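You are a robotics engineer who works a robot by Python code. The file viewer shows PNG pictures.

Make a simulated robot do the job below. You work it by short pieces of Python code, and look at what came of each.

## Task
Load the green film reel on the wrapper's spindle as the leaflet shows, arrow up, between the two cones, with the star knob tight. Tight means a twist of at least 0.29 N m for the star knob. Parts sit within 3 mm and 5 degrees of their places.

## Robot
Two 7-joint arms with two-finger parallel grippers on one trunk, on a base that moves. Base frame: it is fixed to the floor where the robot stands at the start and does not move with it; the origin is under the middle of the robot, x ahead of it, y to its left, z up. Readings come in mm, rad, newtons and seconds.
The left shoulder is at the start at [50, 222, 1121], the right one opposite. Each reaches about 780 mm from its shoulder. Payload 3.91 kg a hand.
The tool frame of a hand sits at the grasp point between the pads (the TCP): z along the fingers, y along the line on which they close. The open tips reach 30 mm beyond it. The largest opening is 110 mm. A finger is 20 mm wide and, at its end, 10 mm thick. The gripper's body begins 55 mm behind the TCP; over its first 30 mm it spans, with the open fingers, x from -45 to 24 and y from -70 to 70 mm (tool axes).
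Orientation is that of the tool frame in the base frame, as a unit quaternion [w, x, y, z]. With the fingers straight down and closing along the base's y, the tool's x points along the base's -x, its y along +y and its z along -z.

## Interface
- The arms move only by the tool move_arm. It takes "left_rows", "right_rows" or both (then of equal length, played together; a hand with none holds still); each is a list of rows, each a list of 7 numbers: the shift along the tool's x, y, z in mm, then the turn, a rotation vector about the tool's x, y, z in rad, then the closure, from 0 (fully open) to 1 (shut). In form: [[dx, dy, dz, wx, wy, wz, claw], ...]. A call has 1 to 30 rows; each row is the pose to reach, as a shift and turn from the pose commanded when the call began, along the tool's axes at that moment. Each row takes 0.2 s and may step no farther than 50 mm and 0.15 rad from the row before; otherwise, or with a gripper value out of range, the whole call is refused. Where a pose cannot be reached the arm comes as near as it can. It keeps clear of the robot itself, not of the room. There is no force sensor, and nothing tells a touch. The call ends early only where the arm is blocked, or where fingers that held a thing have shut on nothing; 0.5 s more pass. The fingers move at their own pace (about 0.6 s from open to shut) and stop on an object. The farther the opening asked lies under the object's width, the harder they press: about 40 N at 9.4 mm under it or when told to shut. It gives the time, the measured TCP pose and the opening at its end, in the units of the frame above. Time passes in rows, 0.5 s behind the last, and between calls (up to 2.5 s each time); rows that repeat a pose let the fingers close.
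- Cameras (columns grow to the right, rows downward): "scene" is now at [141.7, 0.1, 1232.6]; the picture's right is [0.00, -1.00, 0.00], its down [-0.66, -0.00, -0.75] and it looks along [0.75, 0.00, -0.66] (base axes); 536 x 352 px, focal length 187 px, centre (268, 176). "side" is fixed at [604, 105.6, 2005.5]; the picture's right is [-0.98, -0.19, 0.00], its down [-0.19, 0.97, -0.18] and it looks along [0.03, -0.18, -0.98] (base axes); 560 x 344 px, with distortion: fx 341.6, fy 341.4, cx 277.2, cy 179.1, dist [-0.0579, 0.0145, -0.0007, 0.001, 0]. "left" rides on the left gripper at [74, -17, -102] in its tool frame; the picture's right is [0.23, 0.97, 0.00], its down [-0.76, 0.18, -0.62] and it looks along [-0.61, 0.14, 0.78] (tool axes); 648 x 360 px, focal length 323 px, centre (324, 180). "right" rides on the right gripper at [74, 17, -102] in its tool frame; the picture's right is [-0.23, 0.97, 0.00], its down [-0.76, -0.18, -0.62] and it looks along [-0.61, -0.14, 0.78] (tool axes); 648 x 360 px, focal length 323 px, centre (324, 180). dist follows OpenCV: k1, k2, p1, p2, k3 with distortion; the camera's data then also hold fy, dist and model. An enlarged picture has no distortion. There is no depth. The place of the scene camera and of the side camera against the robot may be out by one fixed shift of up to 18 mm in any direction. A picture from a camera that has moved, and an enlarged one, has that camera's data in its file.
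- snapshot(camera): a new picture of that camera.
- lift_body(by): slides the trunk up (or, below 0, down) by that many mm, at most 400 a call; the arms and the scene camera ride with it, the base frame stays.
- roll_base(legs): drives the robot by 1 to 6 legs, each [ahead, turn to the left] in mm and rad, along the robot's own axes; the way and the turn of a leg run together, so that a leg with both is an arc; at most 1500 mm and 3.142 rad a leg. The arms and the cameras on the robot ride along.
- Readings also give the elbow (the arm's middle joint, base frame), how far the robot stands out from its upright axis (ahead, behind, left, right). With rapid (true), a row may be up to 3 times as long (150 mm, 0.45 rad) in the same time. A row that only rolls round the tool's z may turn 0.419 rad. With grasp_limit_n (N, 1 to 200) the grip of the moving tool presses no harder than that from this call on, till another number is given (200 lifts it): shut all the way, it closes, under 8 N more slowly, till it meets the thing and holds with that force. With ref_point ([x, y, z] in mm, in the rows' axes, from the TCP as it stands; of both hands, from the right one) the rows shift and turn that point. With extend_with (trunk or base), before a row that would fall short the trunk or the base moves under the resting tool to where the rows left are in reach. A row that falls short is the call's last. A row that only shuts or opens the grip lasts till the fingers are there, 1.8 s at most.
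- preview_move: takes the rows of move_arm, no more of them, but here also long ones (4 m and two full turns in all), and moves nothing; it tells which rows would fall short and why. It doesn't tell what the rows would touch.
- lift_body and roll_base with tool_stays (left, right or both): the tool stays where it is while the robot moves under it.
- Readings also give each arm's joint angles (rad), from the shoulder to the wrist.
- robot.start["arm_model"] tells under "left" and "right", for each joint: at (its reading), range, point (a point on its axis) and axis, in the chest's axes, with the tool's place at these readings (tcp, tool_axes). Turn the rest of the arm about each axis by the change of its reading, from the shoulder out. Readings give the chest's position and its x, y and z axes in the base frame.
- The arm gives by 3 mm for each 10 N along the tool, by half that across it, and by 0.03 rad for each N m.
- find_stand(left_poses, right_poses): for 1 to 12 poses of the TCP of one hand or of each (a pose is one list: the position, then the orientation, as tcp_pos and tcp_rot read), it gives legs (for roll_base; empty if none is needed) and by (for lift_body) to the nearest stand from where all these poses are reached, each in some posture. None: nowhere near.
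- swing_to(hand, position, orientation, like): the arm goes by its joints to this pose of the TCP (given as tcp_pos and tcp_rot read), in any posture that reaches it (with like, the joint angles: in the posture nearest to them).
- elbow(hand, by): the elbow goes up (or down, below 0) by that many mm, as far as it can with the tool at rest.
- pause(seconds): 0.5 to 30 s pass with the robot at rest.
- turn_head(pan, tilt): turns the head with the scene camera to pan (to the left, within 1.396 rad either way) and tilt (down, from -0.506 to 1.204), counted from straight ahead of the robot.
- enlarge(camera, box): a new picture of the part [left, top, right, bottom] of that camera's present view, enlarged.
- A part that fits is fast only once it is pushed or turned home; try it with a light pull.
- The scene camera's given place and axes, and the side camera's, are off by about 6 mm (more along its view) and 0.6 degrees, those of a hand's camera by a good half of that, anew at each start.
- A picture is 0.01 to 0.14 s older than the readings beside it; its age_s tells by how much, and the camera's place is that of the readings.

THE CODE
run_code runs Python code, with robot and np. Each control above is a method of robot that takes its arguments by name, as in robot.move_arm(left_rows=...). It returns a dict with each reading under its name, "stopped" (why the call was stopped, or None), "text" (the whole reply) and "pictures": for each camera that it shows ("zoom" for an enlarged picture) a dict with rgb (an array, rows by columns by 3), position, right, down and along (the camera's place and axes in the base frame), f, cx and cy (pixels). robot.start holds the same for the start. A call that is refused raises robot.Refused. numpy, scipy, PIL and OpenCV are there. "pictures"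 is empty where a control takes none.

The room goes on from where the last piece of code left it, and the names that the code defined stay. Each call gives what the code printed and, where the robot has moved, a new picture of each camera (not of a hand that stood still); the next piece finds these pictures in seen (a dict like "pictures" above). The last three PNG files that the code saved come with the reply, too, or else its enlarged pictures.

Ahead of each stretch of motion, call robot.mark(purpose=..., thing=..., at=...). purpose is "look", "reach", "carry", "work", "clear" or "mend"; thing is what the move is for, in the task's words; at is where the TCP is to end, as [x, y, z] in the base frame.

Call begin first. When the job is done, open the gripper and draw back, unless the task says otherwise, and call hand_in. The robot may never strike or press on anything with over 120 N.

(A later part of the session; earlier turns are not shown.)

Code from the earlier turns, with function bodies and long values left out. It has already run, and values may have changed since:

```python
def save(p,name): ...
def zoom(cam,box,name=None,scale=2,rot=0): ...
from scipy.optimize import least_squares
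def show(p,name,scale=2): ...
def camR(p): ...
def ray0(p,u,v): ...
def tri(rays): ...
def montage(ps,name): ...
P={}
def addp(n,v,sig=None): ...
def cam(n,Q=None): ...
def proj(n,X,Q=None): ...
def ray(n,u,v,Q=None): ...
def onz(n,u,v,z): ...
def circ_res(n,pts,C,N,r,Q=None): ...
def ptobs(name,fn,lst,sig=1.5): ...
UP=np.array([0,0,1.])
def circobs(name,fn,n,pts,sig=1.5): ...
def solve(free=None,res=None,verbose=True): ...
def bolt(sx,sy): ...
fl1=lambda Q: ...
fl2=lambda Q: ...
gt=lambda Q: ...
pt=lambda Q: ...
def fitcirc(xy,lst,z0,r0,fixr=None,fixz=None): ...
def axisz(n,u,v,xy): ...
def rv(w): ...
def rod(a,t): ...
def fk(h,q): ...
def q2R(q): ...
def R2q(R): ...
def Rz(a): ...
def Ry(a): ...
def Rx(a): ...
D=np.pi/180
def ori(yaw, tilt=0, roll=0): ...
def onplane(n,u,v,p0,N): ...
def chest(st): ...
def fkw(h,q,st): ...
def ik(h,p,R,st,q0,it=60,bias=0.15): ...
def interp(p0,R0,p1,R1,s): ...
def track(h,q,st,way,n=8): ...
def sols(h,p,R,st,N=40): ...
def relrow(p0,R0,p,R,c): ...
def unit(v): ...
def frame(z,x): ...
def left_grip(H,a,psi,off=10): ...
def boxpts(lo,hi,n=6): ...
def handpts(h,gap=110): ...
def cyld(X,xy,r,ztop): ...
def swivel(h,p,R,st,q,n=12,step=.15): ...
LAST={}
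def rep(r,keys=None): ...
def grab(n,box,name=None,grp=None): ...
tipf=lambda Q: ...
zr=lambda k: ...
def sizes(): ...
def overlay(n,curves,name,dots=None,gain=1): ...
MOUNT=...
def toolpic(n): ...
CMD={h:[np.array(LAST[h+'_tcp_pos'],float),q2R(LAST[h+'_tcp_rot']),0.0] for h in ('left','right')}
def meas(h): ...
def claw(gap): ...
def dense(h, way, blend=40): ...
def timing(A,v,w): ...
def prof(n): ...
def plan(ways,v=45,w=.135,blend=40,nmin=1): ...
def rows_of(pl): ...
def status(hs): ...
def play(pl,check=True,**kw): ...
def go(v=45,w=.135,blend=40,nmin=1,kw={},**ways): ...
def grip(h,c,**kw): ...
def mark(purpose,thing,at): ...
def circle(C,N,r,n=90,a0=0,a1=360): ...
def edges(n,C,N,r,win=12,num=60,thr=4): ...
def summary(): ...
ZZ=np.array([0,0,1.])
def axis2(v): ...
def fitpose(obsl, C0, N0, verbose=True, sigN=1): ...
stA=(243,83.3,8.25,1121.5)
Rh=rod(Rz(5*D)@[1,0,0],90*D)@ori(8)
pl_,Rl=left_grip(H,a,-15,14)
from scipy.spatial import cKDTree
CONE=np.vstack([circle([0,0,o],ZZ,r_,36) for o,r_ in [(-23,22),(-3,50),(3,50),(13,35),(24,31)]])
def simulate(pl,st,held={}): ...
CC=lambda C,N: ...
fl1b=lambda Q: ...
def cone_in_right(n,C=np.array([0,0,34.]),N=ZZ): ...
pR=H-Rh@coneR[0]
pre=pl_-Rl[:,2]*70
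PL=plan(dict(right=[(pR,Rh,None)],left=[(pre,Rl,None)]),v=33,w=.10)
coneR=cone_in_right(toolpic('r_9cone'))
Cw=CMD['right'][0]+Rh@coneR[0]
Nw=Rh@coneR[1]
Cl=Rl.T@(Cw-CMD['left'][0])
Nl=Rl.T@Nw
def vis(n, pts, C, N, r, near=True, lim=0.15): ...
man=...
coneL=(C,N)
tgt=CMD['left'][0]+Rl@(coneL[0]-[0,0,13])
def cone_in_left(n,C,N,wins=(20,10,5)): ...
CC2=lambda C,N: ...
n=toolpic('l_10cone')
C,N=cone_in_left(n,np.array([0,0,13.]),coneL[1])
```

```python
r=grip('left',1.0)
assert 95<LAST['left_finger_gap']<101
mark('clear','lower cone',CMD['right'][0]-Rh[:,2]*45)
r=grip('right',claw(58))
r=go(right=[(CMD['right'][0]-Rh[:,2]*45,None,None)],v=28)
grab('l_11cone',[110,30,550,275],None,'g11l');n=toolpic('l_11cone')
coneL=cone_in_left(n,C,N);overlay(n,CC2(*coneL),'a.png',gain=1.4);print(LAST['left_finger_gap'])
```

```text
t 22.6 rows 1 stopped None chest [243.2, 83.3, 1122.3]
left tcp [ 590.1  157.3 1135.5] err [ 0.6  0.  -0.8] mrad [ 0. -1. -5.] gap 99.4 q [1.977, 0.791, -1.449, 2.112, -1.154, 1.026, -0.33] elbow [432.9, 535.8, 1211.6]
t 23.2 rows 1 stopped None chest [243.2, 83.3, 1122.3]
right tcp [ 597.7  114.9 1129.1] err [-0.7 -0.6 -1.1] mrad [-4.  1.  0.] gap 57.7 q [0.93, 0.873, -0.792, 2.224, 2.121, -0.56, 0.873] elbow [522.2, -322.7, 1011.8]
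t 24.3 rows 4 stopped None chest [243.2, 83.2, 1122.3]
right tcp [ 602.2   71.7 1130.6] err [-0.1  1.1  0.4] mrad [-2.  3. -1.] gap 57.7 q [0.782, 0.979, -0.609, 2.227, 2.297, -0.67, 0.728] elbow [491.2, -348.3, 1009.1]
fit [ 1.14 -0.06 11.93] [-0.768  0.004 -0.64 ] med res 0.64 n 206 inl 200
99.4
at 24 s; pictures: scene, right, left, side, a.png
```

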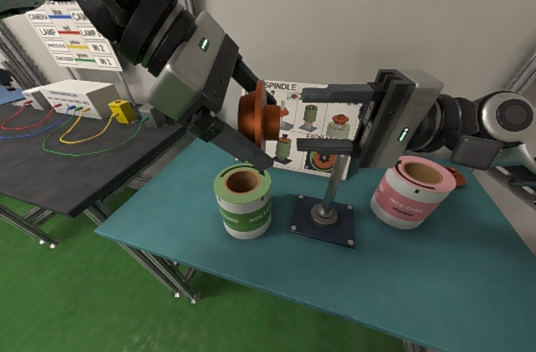

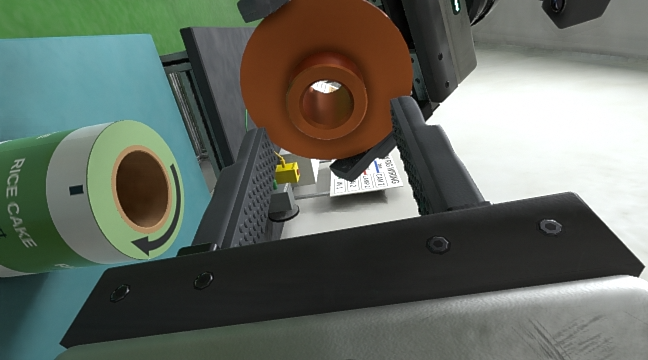

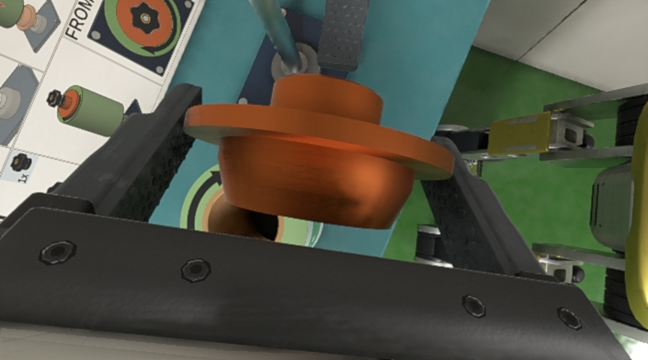

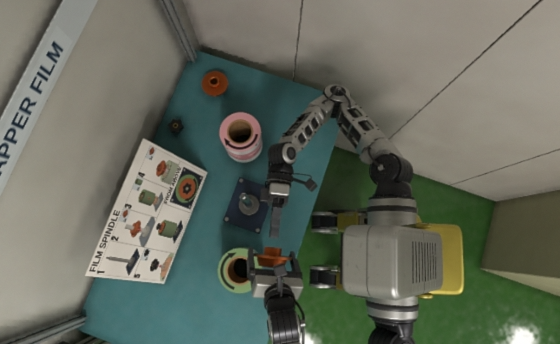

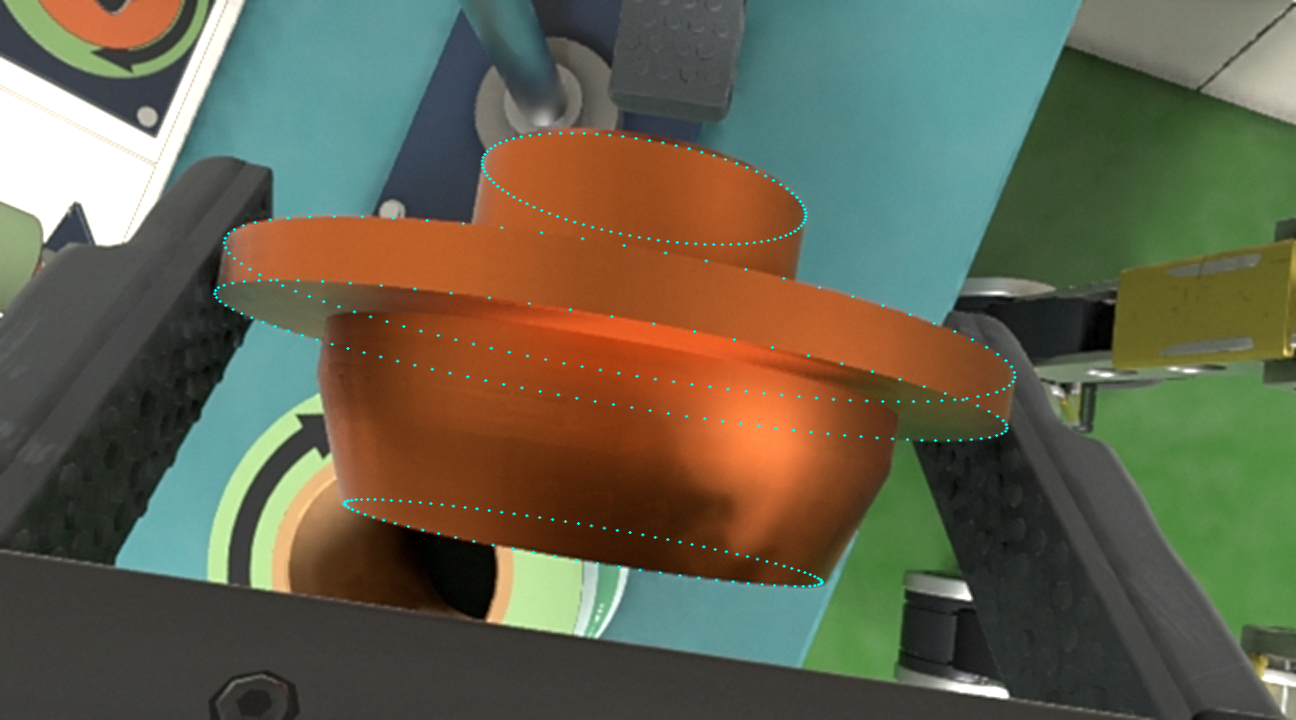

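```python
def align(R,n_tool,target):
    a=R@n_tool;w=np.cross(a,target);s=np.linalg.norm(w);return (rv(w/s*np.arctan2(s,a@target)) if s>1e-9 else np.eye(3))@R
Rp=align(ori(-33,50),coneL[1],UP)
sp=P['sp'];ztip=P['ztip'][0]
def lcone(z): return np.r_[sp,z]-Rp@coneL[0]
Rpark=rod(Rz(5*D)@[1,0,0],60*D)@ori(8);ppark=np.array([665,-190,1080.])
def inview(h,p,R,X):
    m=MOUNT[h];Y=((np.atleast_2d(X)-p)@R-m[0])@m[1].T;return (np.array([324,180])+323*Y[:,:2]/Y[:,2:]).round()
print(inview('right',ppark,Rpark,[np.r_[sp,z] for z in (1090,1039,930,830)]))
mid=interp(CMD['left'][0],CMD['left'][1],lcone(1105),Rp,.3)
PL=plan(dict(right=[(ppark,Rpark,claw(72))],left=[(CMD['left'][0]+[15,-5,0],mid[1],None),(lcone(1105),Rp,None),(lcone(ztip+23+12),Rp,None)]),v=30,w=.11,blend=25)
CONEL=coneL[0]+CONE@frame(coneL[1],[0,1,0]).T
simulate(PL,stA,{'left':CONEL});print(robot.preview_move(**rows_of(PL))['text'])
```

```text
[[454.  99.]
 [397.  95.]
 [301.  88.]
 [235.  84.]]
0  left e0 m0.40 sp165 gr154 pk363 tab298 elb[ 435.  534. 1213.] right e0 m0.29 sp45 gr172 pk148 tab277 elb[ 490. -351. 1010.] hands 31
1  left e0 m0.41 sp163 gr154 pk362 tab298 elb[ 438.  531. 1215.] right e0 m0.30 sp43 gr173 pk150 tab276 elb[ 485. -356. 1013.] hands 38
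2  left e0 m0.42 sp160 gr153 pk360 tab298 elb[ 442.  527. 1217.] right e0 m0.31 sp41 gr175 pk152 tab275 elb[ 478. -363. 1017.] hands 47
3  left e0 m0.43 sp158 gr153 pk359 tab298 elb[ 445.  524. 1220.] right e0 m0.33 sp43 gr178 pk155 tab274 elb[ 472. -369. 1021.] hands 55
4  left e0 m0.44 sp156 gr152 pk358 tab298 elb[ 448.  520. 1222.] right e0 m0.34 sp47 gr182 pk157 tab273 elb[ 465. -374. 1026.] hands 64
5  left e0 m0.44 sp154 gr152 pk356 tab298 elb[ 450.  517. 1224.] right e0 m0.36 sp54 gr187 pk158 tab273 elb[ 459. -380. 1031.] hands 74
6  left e0 m0.44 sp151 gr152 pk354 tab299 elb[ 453.  513. 1226.] right e0 m0.38 sp62 gr192 pk153 tab272 elb[ 453. -384. 1036.] hands 83
7  left e0 m0.46 sp143 gr152 pk347 tab299 elb[ 459.  506. 1229.] right e0 m0.37 sp69 gr198 pk148 tab271 elb[ 448. -389. 1041.] hands 87
8  left e0 m0.48 sp132 gr151 pk336 tab299 elb[ 466.  495. 1233.] right e0 m0.35 sp65 gr205 pk145 tab270 elb[ 442. -393. 1046.] hands 85
9  left e0 m0.50 sp121 gr151 pk325 tab299 elb[ 474.  485. 1236.] right e0 m0.33 sp64 gr213 pk142 tab270 elb[ 437. -396. 1050.] hands 83
10  left e0 m0.51 sp111 gr152 pk314 tab299 elb[ 480.  475. 1239.] right e0 m0.32 sp64 gr221 pk139 tab269 elb[ 433. -399. 1055.] hands 82
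11  left e0 m0.53 sp101 gr153 pk304 tab300 elb[ 486.  464. 1242.] right e0 m0.31 sp67 gr229 pk135 tab269 elb[ 428. -402. 1059.] hands 81
12  left e0 m0.55 sp92 gr155 pk294 tab301 elb[ 491.  454. 1244.] right e0 m0.31 sp72 gr239 pk131 tab268 elb[ 425. -404. 1064.] hands 80
13  left e0 m0.57 sp84 gr157 pk283 tab302 elb[ 496.  444. 1246.] right e0 m0.30 sp79 gr248 pk127 tab265 elb[ 421. -406. 1068.] hands 80
14  left e0 m0.59 sp76 gr160 pk273 tab304 elb[ 500.  434. 1248.] right e0 m0.30 sp86 gr258 pk124 tab262 elb[ 418. -408. 1071.] hands 79
15  left e0 m0.61 sp67 gr164 pk264 tab303 elb[ 504.  425. 1250.] right e0 m0.30 sp94 gr268 pk122 tab260 elb[ 416. -410. 1075.] hands 79
16  left e0 m0.64 sp59 gr168 pk254 tab302 elb[ 508.  415. 1251.] right e0 m0.31 sp104 gr279 pk121 tab257 elb[ 414. -411. 1078.] hands 80
17  left e0 m0.66 sp52 gr173 pk245 tab302 elb[ 511.  406. 1252.] right e0 m0.31 sp114 gr290 pk120 tab254 elb[ 412. -412. 1081.] hands 81
18  left e0 m0.64 sp47 gr179 pk236 tab301 elb[ 514.  397. 1253.] right e0 m0.32 sp123 gr300 pk120 tab251 elb[ 411. -412. 1083.] hands 82
19  left e0 m0.60 sp44 gr185 pk227 tab301 elb[ 517.  389. 1253.] right e0 m0.33 sp128 gr311 pk118 tab249 elb[ 410. -413. 1084.] hands 84
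20  left e0 m0.58 sp43 gr191 pk218 tab301 elb[ 519.  380. 1253.] right e0 m0.35 sp135 gr322 pk111 tab246 elb[ 410. -413. 1086.] hands 86
21  left e0 m0.55 sp43 gr187 pk209 tab301 elb[ 521.  372. 1253.] right e0 m0.37 sp142 gr329 pk105 tab243 elb[ 410. -413. 1086.] hands 88
22  left e0 m0.53 sp26 gr167 pk189 tab283 elb[ 526.  367. 1245.] right e0 m0.38 sp148 gr336 pk100 tab241 elb[ 411. -413. 1086.] hands 95
23  left e0 m0.53 sp15 gr157 pk180 tab271 elb[ 528.  367. 1240.] right e0 m0.39 sp151 gr339 pk98 tab240 elb[ 411. -413. 1086.] hands 101
{'left': array([ 1.989,  0.125, -1.701,  1.782, -1.992,  0.953, -1.934]), 'right': array([ 0.562,  1.406, -0.256,  1.667,  2.469, -1.565,  0.325])}
every row is in reach
at 24 s; pictures: scene, side
```

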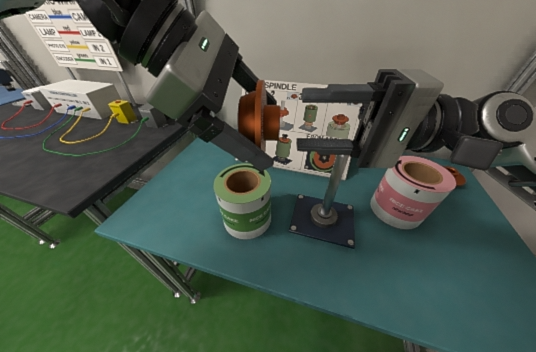

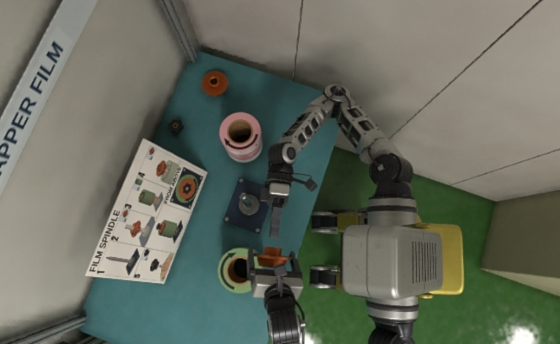

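```python
Rpark=rod(Rz(5*D)@[1,0,0],69*D)@ori(8);ppark=np.array([665,-175,1090.])
PL=plan(dict(right=[(ppark,Rpark,claw(72))],left=[(CMD['left'][0]+[15,-5,0],mid[1],None),(lcone(1105),Rp,None),(lcone(ztip+23+12),Rp,None)]),v=32,w=.12,blend=25)
mark('carry','lower cone',lcone(815+23))
r=play(PL)
def spindle_curves(): 
    s=P['sp'];zt=P['ztip'][0]
    return [circle(np.r_[s,zt],UP,4.7,20),circle(np.r_[s,zt-23],UP,8,30),circle(np.r_[s,zt-29.5],UP,12.2,40)]
grab('l_12cone',[110,0,550,245],None,'g12l');n=toolpic('l_12cone')
coneL=cone_in_left(n,*coneL)
Cw=CMD['left'][0]+Rp@coneL[0];Nw=Rp@coneL[1]
overlay('l_12cone',CC2(Cw,Nw)+spindle_curves(),'a.png',gain=1.4)
grab('r_12cone',[250,20,510,165],None,'g12r');overlay('r_12cone',CC2(Cw,Nw)+spindle_curves(),'b.png',gain=1.3)
grab('sd_12cone',[205,170,298,238]);overlay('sd_12cone',[circle(Cw+3*Nw,Nw,50),circle(Cw+25*Nw,Nw,31.5)]+spindle_curves()[:1],'c.png',gain=1.5)
```

```text
t 29.8 rows 22 stopped None chest [243.2, 83.3, 1123.0]
right tcp [ 664.5 -175.7 1089. ] err [-0.5 -0.7 -1. ] mrad [ 3. -5.  0.] gap 72.8 q [0.504, 1.422, -0.272, 1.679, 2.628, -1.47, 0.25] elbow [404.6, -411.9, 1088.7]
left tcp [ 703.1    6.8 1084.6] err [0.8 0.7 2.3] mrad [ 0. -2.  1.] gap 99.4 q [1.995, 0.122, -1.709, 1.777, -1.991, 0.944, -1.93] elbow [527.1, 362.8, 1239.1]
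fit [ 1.32  0.1  11.9 ] [-0.77   0.004 -0.638] med res 0.59 n 198 inl 178
at 30 s; pictures: scene, right, left, side, a.png, b.png, c.png
```

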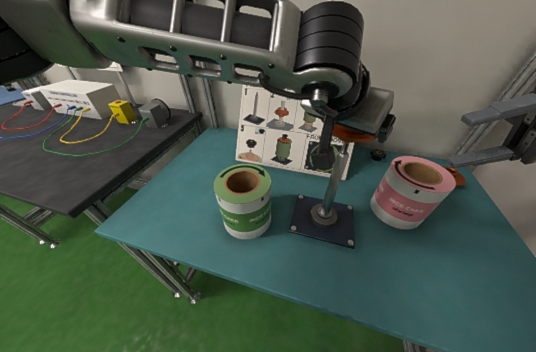

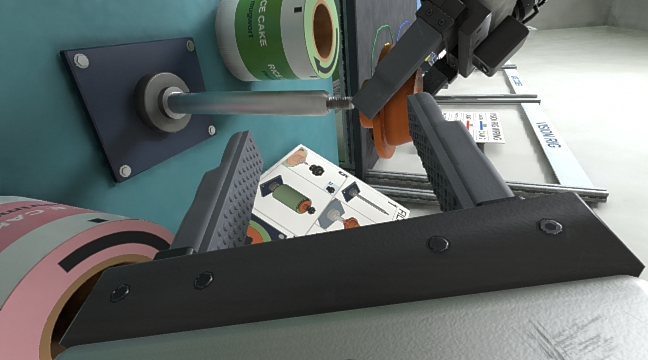

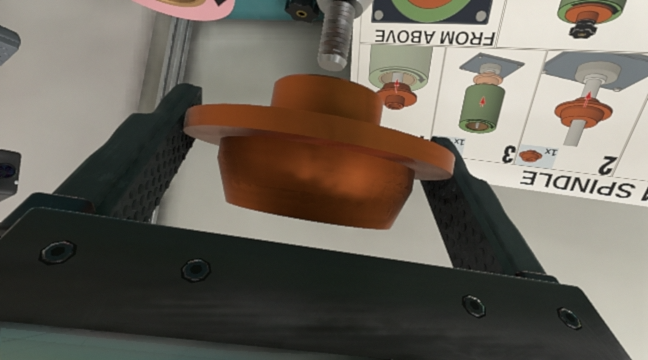

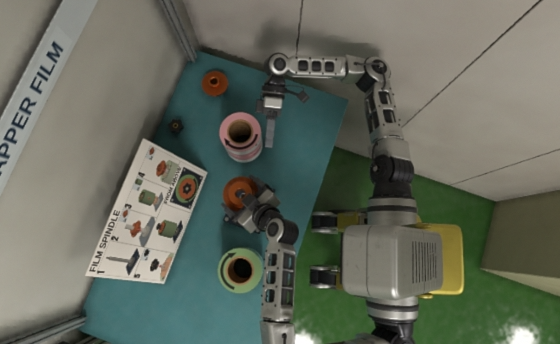

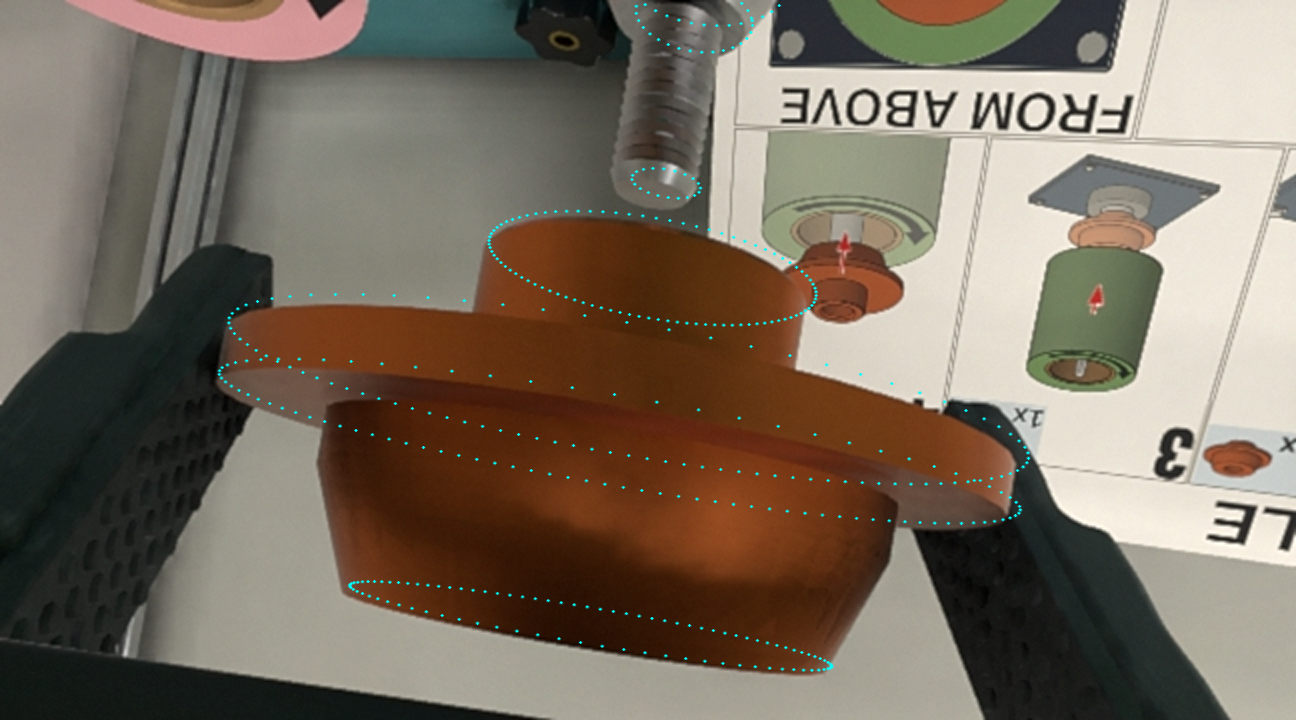

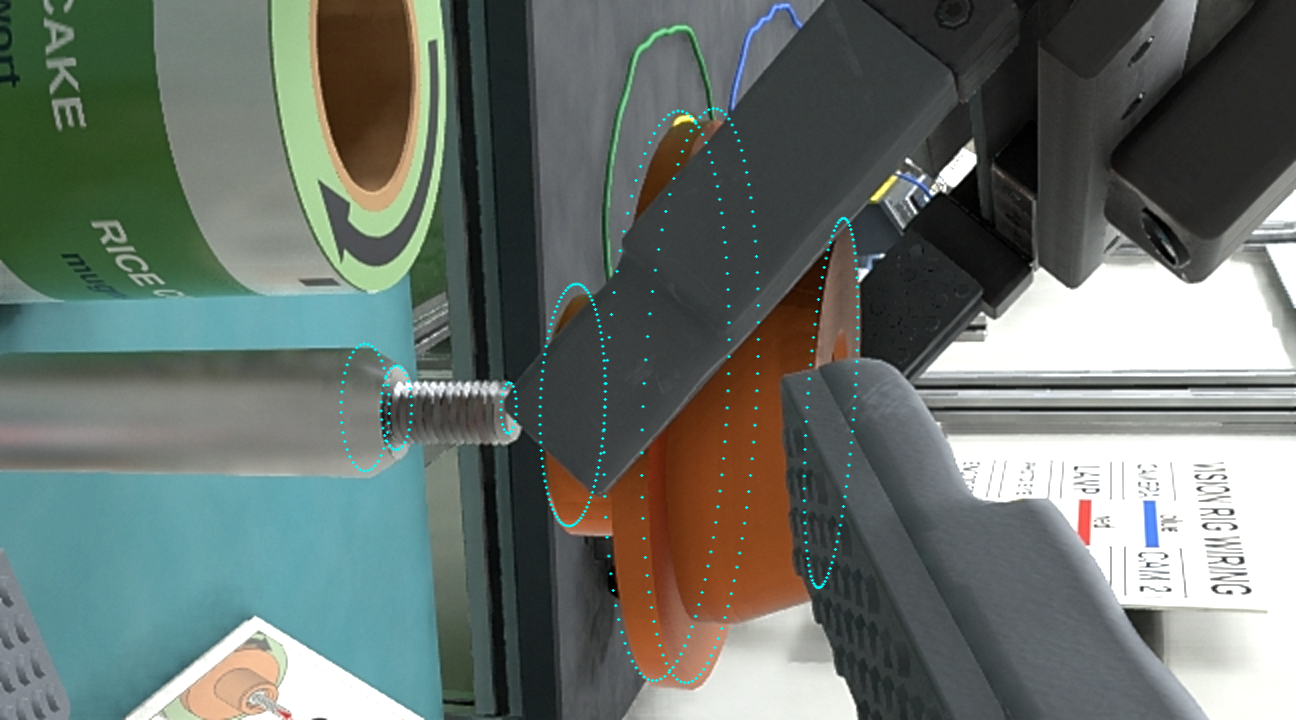

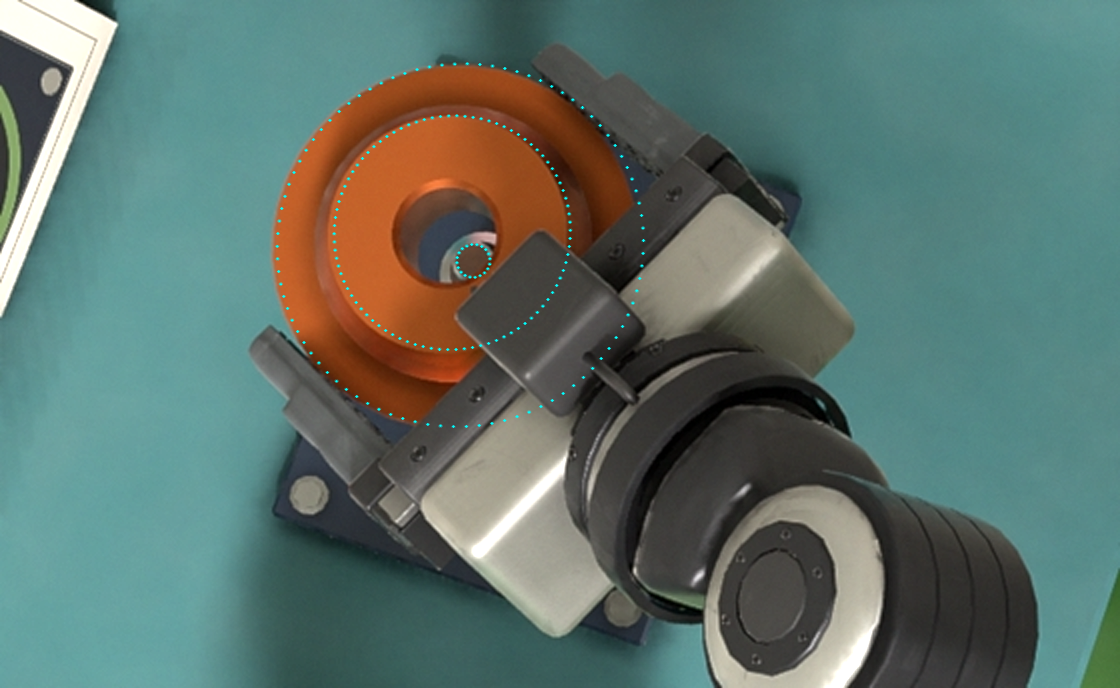

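```python
grab('r_12plate',[30,25,330,195],'c.png','g12r');print(proj('r_12plate',[bolt(*s)(P) for s in [(-1,-1),(-1,1),(1,-1),(1,1)]]))
print([np.linalg.norm(onz('sd_12cone',498,274,z)[:2]-sp).round(1) for z in (1140,1160,1180)])
offL=np.array([-.8,0,0])
r=go(left=[(lcone(975)+offL,Rp,None)],v=14)
grab('l_13cone',[110,0,550,245],None,'g13l');n=toolpic('l_13cone')
c_=cone_in_left(n,*coneL);overlay(n,CC2(*coneL),'a.png',gain=1.4)
```

```text
[[231.876 146.697]
 [693.655  83.963]
 [417.86  615.744]
 [784.166 443.039]]
[np.float64(23.1), np.float64(26.2), np.float64(29.3)]
t 31.9 rows 9 stopped None chest [243.2, 83.0, 1123.0]
left tcp [703.1   4.9 983.2] err [ 1.6 -1.  -0.4] mrad [-2. -1. -0.] gap 99.4 q [1.803, 0.091, -1.845, 1.817, -2.318, 0.911, -1.74] elbow [550.5, 359.0, 1185.5]
fit [ 1.25  0.03 11.93] [-0.769  0.004 -0.639] med res 0.51 n 203 inl 175
at 32 s; pictures: scene, left, side, c.png, a.png
```

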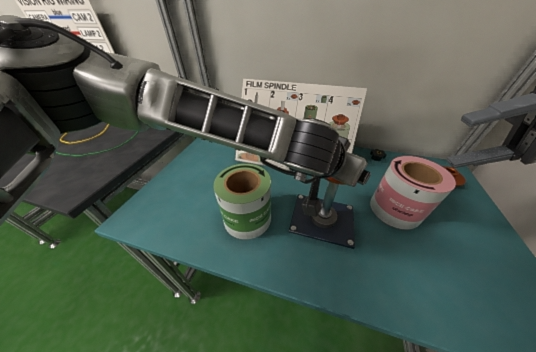

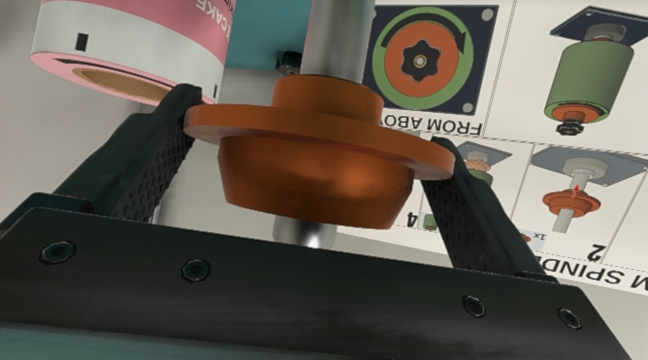

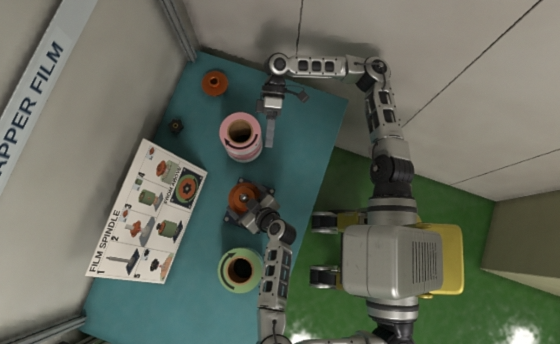

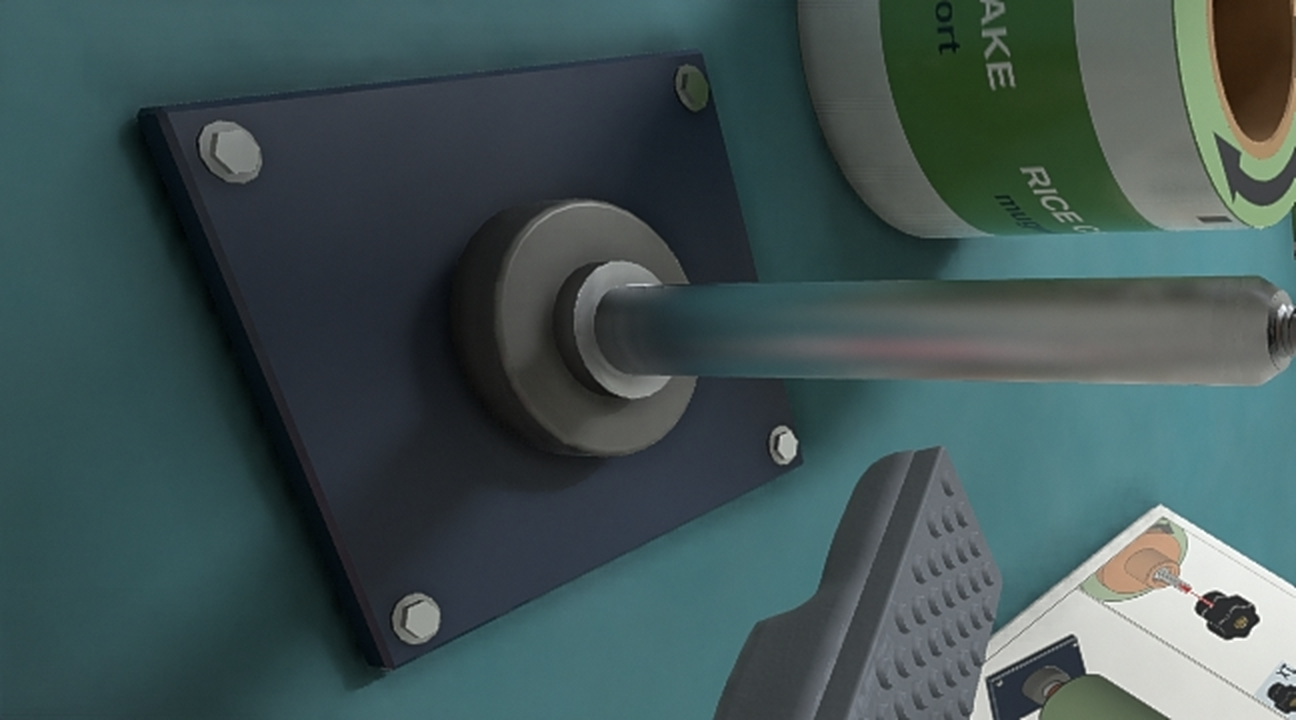

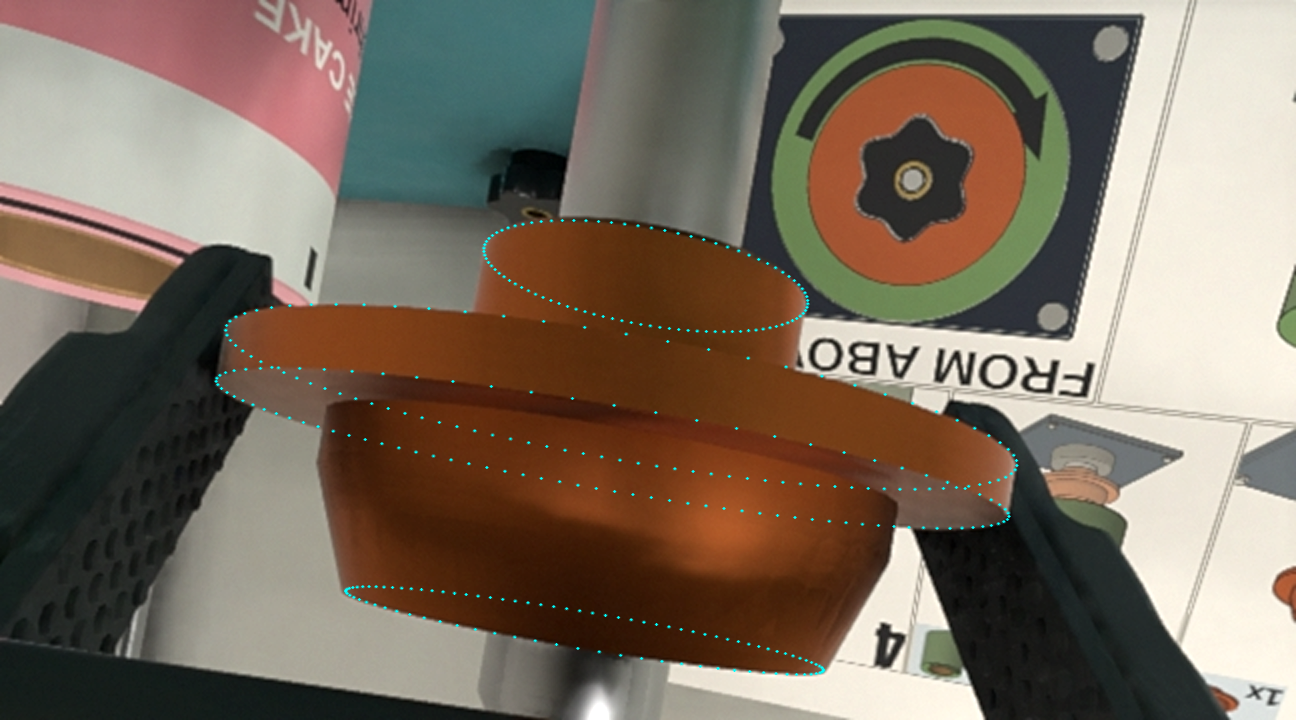

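```python
for i,(s,uv) in enumerate([((-1,-1),(235,151)),((-1,1),(696,86)),((1,-1),(420,619)),((1,1),(787,444))]): ptobs('b12%d'%i,bolt(*s),[('r_12plate',*uv)])
ptobs('tip12',tipf,[('r_12cone',514,412),('l_12cone',657,194)],3)
ptobs('knob12',lambda Q:Q['knob'],[('l_12cone',564,41)]);ptobs('ga12',zr('ga1'),[('r_12cone',317,177)],2)
solve(verbose=False);summary();sizes();print(P['g12l'],P['g12r'])
print('collar',fitcirc(P['sp'],[('r_12plate',[(573,322),(620,261),(636,398)]),('l_1plate',[(860,260),(770,176),(719,220)])],815,19))
PL=plan(dict(left=[(lcone(860)+offL,Rp,None)]),v=20)
PL['left']=PL['left'][:-1]+[(lcone(z)+offL,Rp,1.0) for z in (854,846,841,838)]
print([round(x[0][2]) for x in PL['left']])
simulate(PL,stA)
r=play(PL)
grab('l_14cone',[110,0,550,245],None,'g14l');n=toolpic('l_14cone')
c_=cone_in_left(n,*coneL);overlay(n,[],'a.png',gain=1.4)
grab('r_14plate',[30,0,330,170],'b.png','g12r')
```

```text
cam_scene [ -2.104   0.94  -10.485  -0.012  -0.011   0.005]; cam_side [ 9.511  4.896 -3.018 -0.001  0.006 -0.001]; cam_left [ 1.042 -1.152  6.737  0.001  0.008  0.004]; cam_right [-3.307  0.82  -3.877  0.003  0.001  0.006]; sp [709.3   1.1]; ztip [1039.5]; c1 [ 537.1 -345.4]; c2 [ 931.8 -423.8]; zhub [827.2]; zfl [807.5]; rfl [49.9]; zreel [929.6]; green [682.9 217. ]; rreel [68.1]; knob [1037.1 -232.7  807.5]; {}
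green bottom (array([780.8,  68.1]), np.float64(0.7))
core (array([929.6,  38.7]), np.float64(3.1))
collar top (array([815.1,  19. ]), np.float64(1.8))
[-0.011  0.459 -0.464  0.001  0.001  0.   ] [-0.358  0.356 -0.232 -0.     0.    -0.   ]
collar (array([815.5,  19. ]), np.float64(1.7))
[976, 962, 944, 926, 908, 890, 876, 863, 855, 850, 847]
0  left e0 m0.49 sp-12 gr83 pk139 tab169 elb[ 549.  360. 1181.] hands 110
1  left e0 m0.48 sp-12 gr72 pk136 tab155 elb[ 551.  358. 1172.] hands 114
2  left e0 m0.43 sp-12 gr61 pk135 tab137 elb[ 553.  357. 1160.] hands 118
3  left e0 m0.37 sp-12 gr51 pk135 tab119 elb[ 554.  355. 1147.] hands 124
4  left e0 m0.32 sp-12 gr42 pk135 tab101 elb[ 556.  353. 1135.] hands 130
5  left e0 m0.27 sp-12 gr35 pk135 tab83 elb[ 556.  351. 1122.] hands 139
6  left e0 m0.23 sp-12 gr32 pk135 tab69 elb[ 556.  349. 1112.] hands 147
7  left e0 m0.19 sp-12 gr32 pk135 tab56 elb[ 556.  347. 1102.] hands 154
8  left e0 m0.17 sp-12 gr32 pk135 tab48 elb[ 556.  346. 1097.] hands 159
9  left e0 m0.16 sp-12 gr32 pk135 tab43 elb[ 556.  345. 1094.] hands 162
10  left e0 m0.15 sp-12 gr32 pk135 tab40 elb[ 555.  345. 1092.] hands 164
{'left': array([ 1.5  ,  0.033, -2.016,  1.688, -2.713,  0.857, -1.575]), 'right': array([ 0.454,  1.373, -0.17 ,  1.677,  2.578, -1.5  ,  0.305])}
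t 34.3 rows 11 stopped None chest [243.2, 83.1, 1123.0]
left tcp [702.4   6.2 848.3] err [0.9 0.3 1.7] mrad [-2. -4. -0.] gap 99.4 q [1.485, 0.038, -2.0, 1.682, -2.717, 0.86, -1.595] elbow [552.4, 344.8, 1088.4]
fit [ 1.49  0.   11.44] [-0.771  0.004 -0.636] med res 0.58 n 205 inl 178
at 34 s; pictures: scene, left, side, a.png, b.png
```

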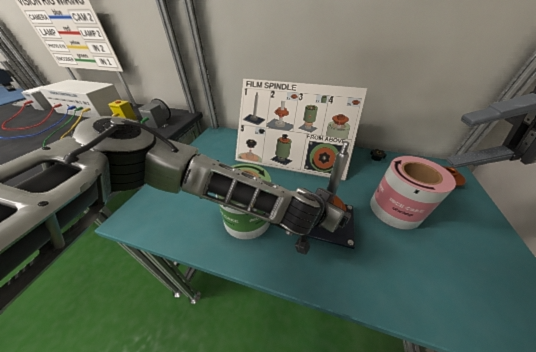

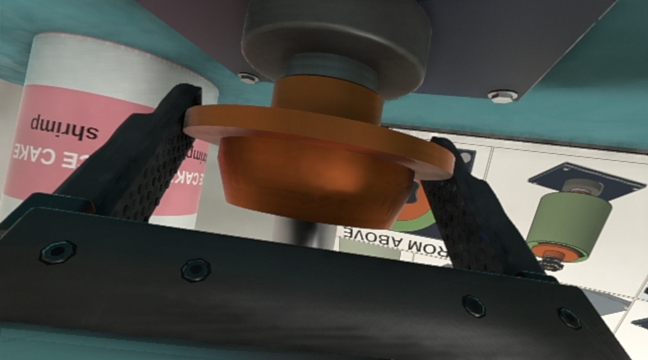

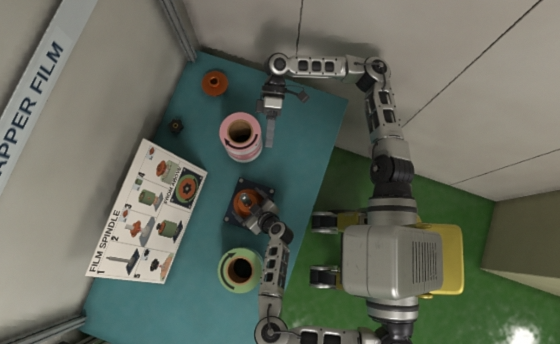

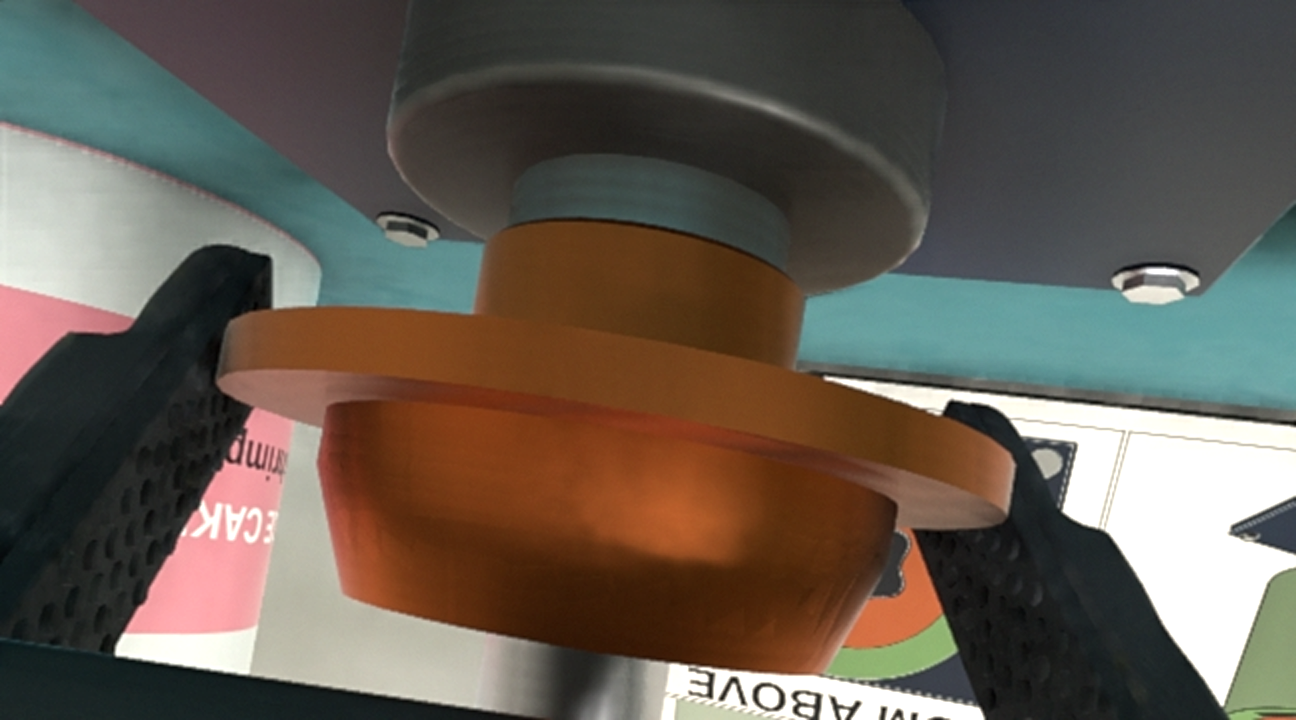

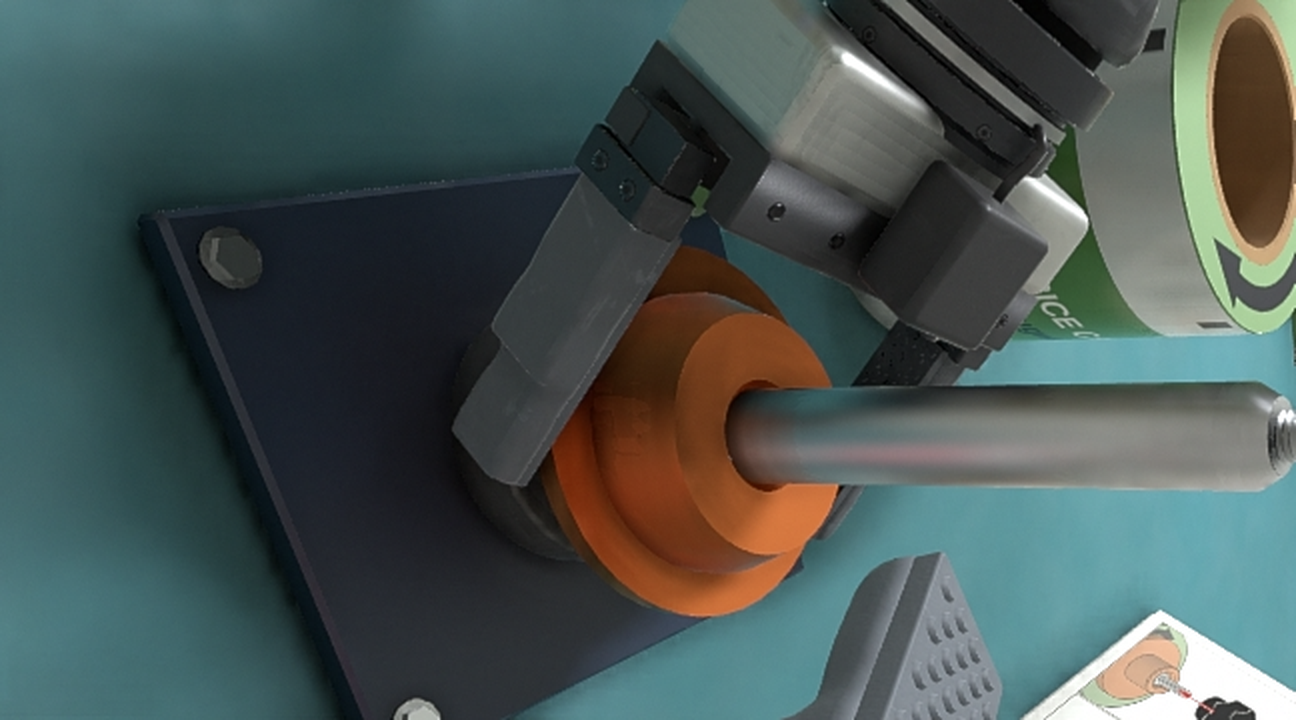

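```python
f=least_squares(lambda x:circ_res(n,[(600,153),(700,168),(530,168),(770,205)],c_[0]+c_[1]*x[0],c_[1],19.0),[-32.]);print('collar foot at',f.x,f.fun)
back=CMD['left'][0]-Rp[:,2]*70
mark('clear','lower cone',back)
r=grip('left',0.0)
r=go(left=[(back,None,None)],v=30)
mark('reach','green film reel',back+[0,0,115])
z0=LAST['chest position'][2];pb={h:meas(h)[0] for h in CMD}
r=rep(robot.lift_body(by=115))
```

```text
collar foot at [-31.156] [ 2.184  0.989  1.56  -4.783]
t 35.5 rows 1 stopped None chest [243.0, 83.2, 1123.0]
left tcp [702.6   5.2 846.7] err [ 1.1 -0.7  0.1] mrad [-3. -3.  2.] gap 110.0 q [1.482, 0.038, -2.0, 1.679, -2.719, 0.859, -1.595] elbow [552.3, 345.2, 1086.5]
t 36.7 rows 4 stopped None chest [242.7, 83.4, 1122.6]
left tcp [656.8  34.8 892.2] err [ 0.5 -0.2  0.7] mrad [-4. -2. -1.] gap 110.0 q [1.593, 0.155, -1.979, 1.979, -2.693, 1.0, -1.534] elbow [548.0, 380.2, 1123.8]
clock: 38.8
left_tcp_pos: [656.4, 34.0, 1004.6]
left_tcp_rot: [0.408, 0.259, 0.868, -0.12]
left_finger_gap: 110.0
left_joint angles: [1.597, 0.152, -1.983, 1.977, -2.693, 0.997, -1.531]
left_elbow: [550.3, 380.6, 1239.0]
right_tcp_pos: [664.5, -175.3, 1204.1]
right_tcp_rot: [-0.008, -0.059, 0.821, 0.567]
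right_finger_gap: 72.8
right_joint angles: [0.504, 1.421, -0.271, 1.677, 2.625, -1.471, 0.253]
right_elbow: [406.2, -414.6, 1204.9]
trunk travel left (down, up): [-479.0, 3.0]
robot x, y, heading: [242.6, 84.3, 0.145]
stands out: [469.0, 293.0, 315.0, 571.0]
chest position: [242.7, 83.6, 1237.6]
chest axes: [[0.9897, 0.1429, -0.0002], [-0.1429, 0.9897, 0.0001], [0.0002, -0.0001, 1.0]]
head pan, tilt: [0.0, 0.726]
at 39 s; pictures: scene, right, left, side
```

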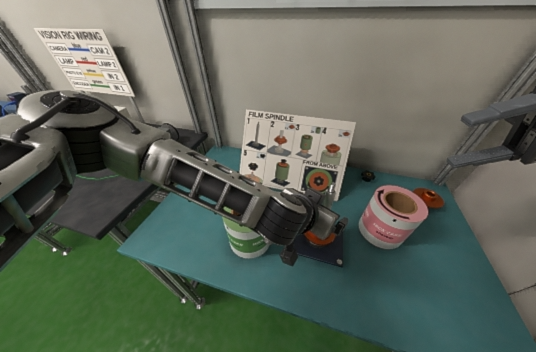

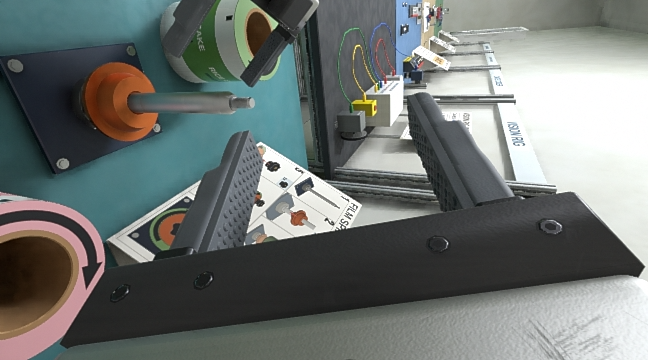

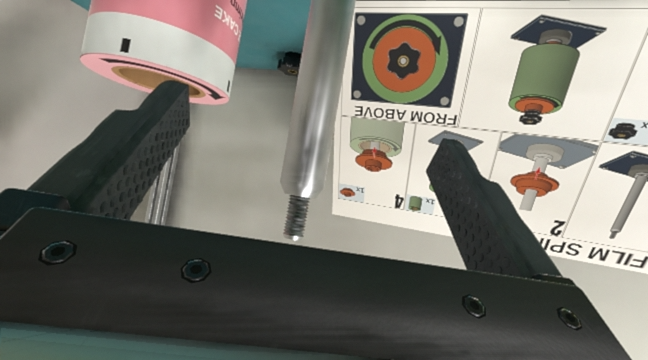

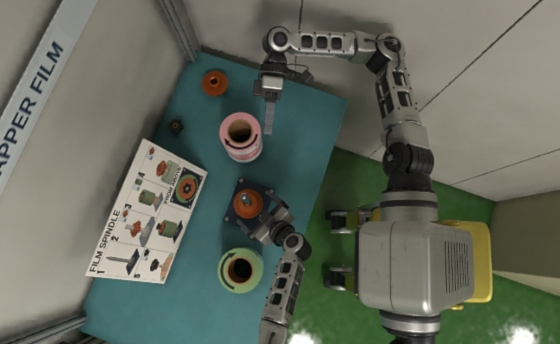

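```python
for h in CMD: CMD[h][0]=CMD[h][0]+[0,0,115]
stA=(243,83.3,8.22,1237)
grab('r_15plate',[0,20,290,185],'b.png','g15r')
Rg=ori(20);g=P['green'];zr_=P['zreel'][0]
pg=np.r_[g,zr_-1.5]+Rg[:,1]*53
PL=plan(dict(left=[(pg+[0,0,75],Rg,claw(54)),(pg+[0,0,48],Rg,None)]),blend=25)
simulate(PL,stA)
mark('reach','green film reel',pg)
r=play(PL)
grab('l_15reel',[60,0,500,245],None,'g15l');n=toolpic('l_15reel')
C=Rg.T@(np.r_[g,zr_]-CMD['left'][0]);print(C);N=ZZ
def reel_in_left(n,C,N,wins=(16,8,4)):
    for win in wins:
        C,N=fitpose([(n,edges(n,C,N,r_,win=win,num=90),0,r_) for r_ in (68.05,43.6)],C,N,verbose=win==wins[-1])
    return C,N
C,N=reel_in_left(n,C,N);overlay(n,[circle(C,N,r_) for r_ in (68.05,43.6,39)],'a.png',gain=1.2)
```

```text
0  left e0 m0.23 sp47 gr75 pk172 tab198 elb[ 549.  385. 1242.] hands 176
1  left e0 m0.33 sp39 gr58 pk185 tab195 elb[ 546.  396. 1249.] hands 186
2  left e0 m0.46 sp40 gr44 pk203 tab192 elb[ 542.  409. 1257.] hands 202
3  left e0 m0.50 sp48 gr41 pk222 tab190 elb[ 536.  421. 1264.] hands 219
4  left e0 m0.51 sp65 gr39 pk244 tab188 elb[ 530.  434. 1269.] hands 234
5  left e0 m0.53 sp88 gr39 pk267 tab188 elb[ 524.  446. 1274.] hands 251
6  left e0 m0.56 sp109 gr39 pk291 tab188 elb[ 518.  457. 1276.] hands 270
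7  left e0 m0.61 sp129 gr39 pk316 tab188 elb[ 512.  467. 1277.] hands 293
8  left e0 m0.63 sp150 gr41 pk342 tab190 elb[ 506.  475. 1277.] hands 310
9  left e0 m0.63 sp168 gr43 pk363 tab191 elb[ 501.  483. 1276.] hands 328
10  left e0 m0.62 sp182 gr34 pk373 tab183 elb[ 499.  487. 1269.] hands 345
11  left e0 m0.60 sp182 gr17 pk368 tab166 elb[ 501.  485. 1261.] hands 347
{'left': array([ 1.691,  0.544, -1.963,  1.719, -1.513,  1.23 , -1.791]), 'right': array([ 0.45 ,  1.366, -0.161,  1.677,  2.571, -1.504,  0.309])}
t 41.6 rows 12 stopped None chest [242.3, 85.4, 1238.3]
left tcp [665.9 266.7 975.5] err [ 1.1 -0.1 -0.6] mrad [-1. -4. -1.] gap 53.5 q [1.674, 0.546, -1.943, 1.714, -1.529, 1.241, -1.792] elbow [501.3, 486.8, 1257.9]
[  0.  -53.   46.5]
fit [  0.83 -51.51  46.29] [ 0.008 -0.001  1.   ] med res 0.88 n 109 inl 109
at 42 s; pictures: scene, left, side, b.png, a.png
```

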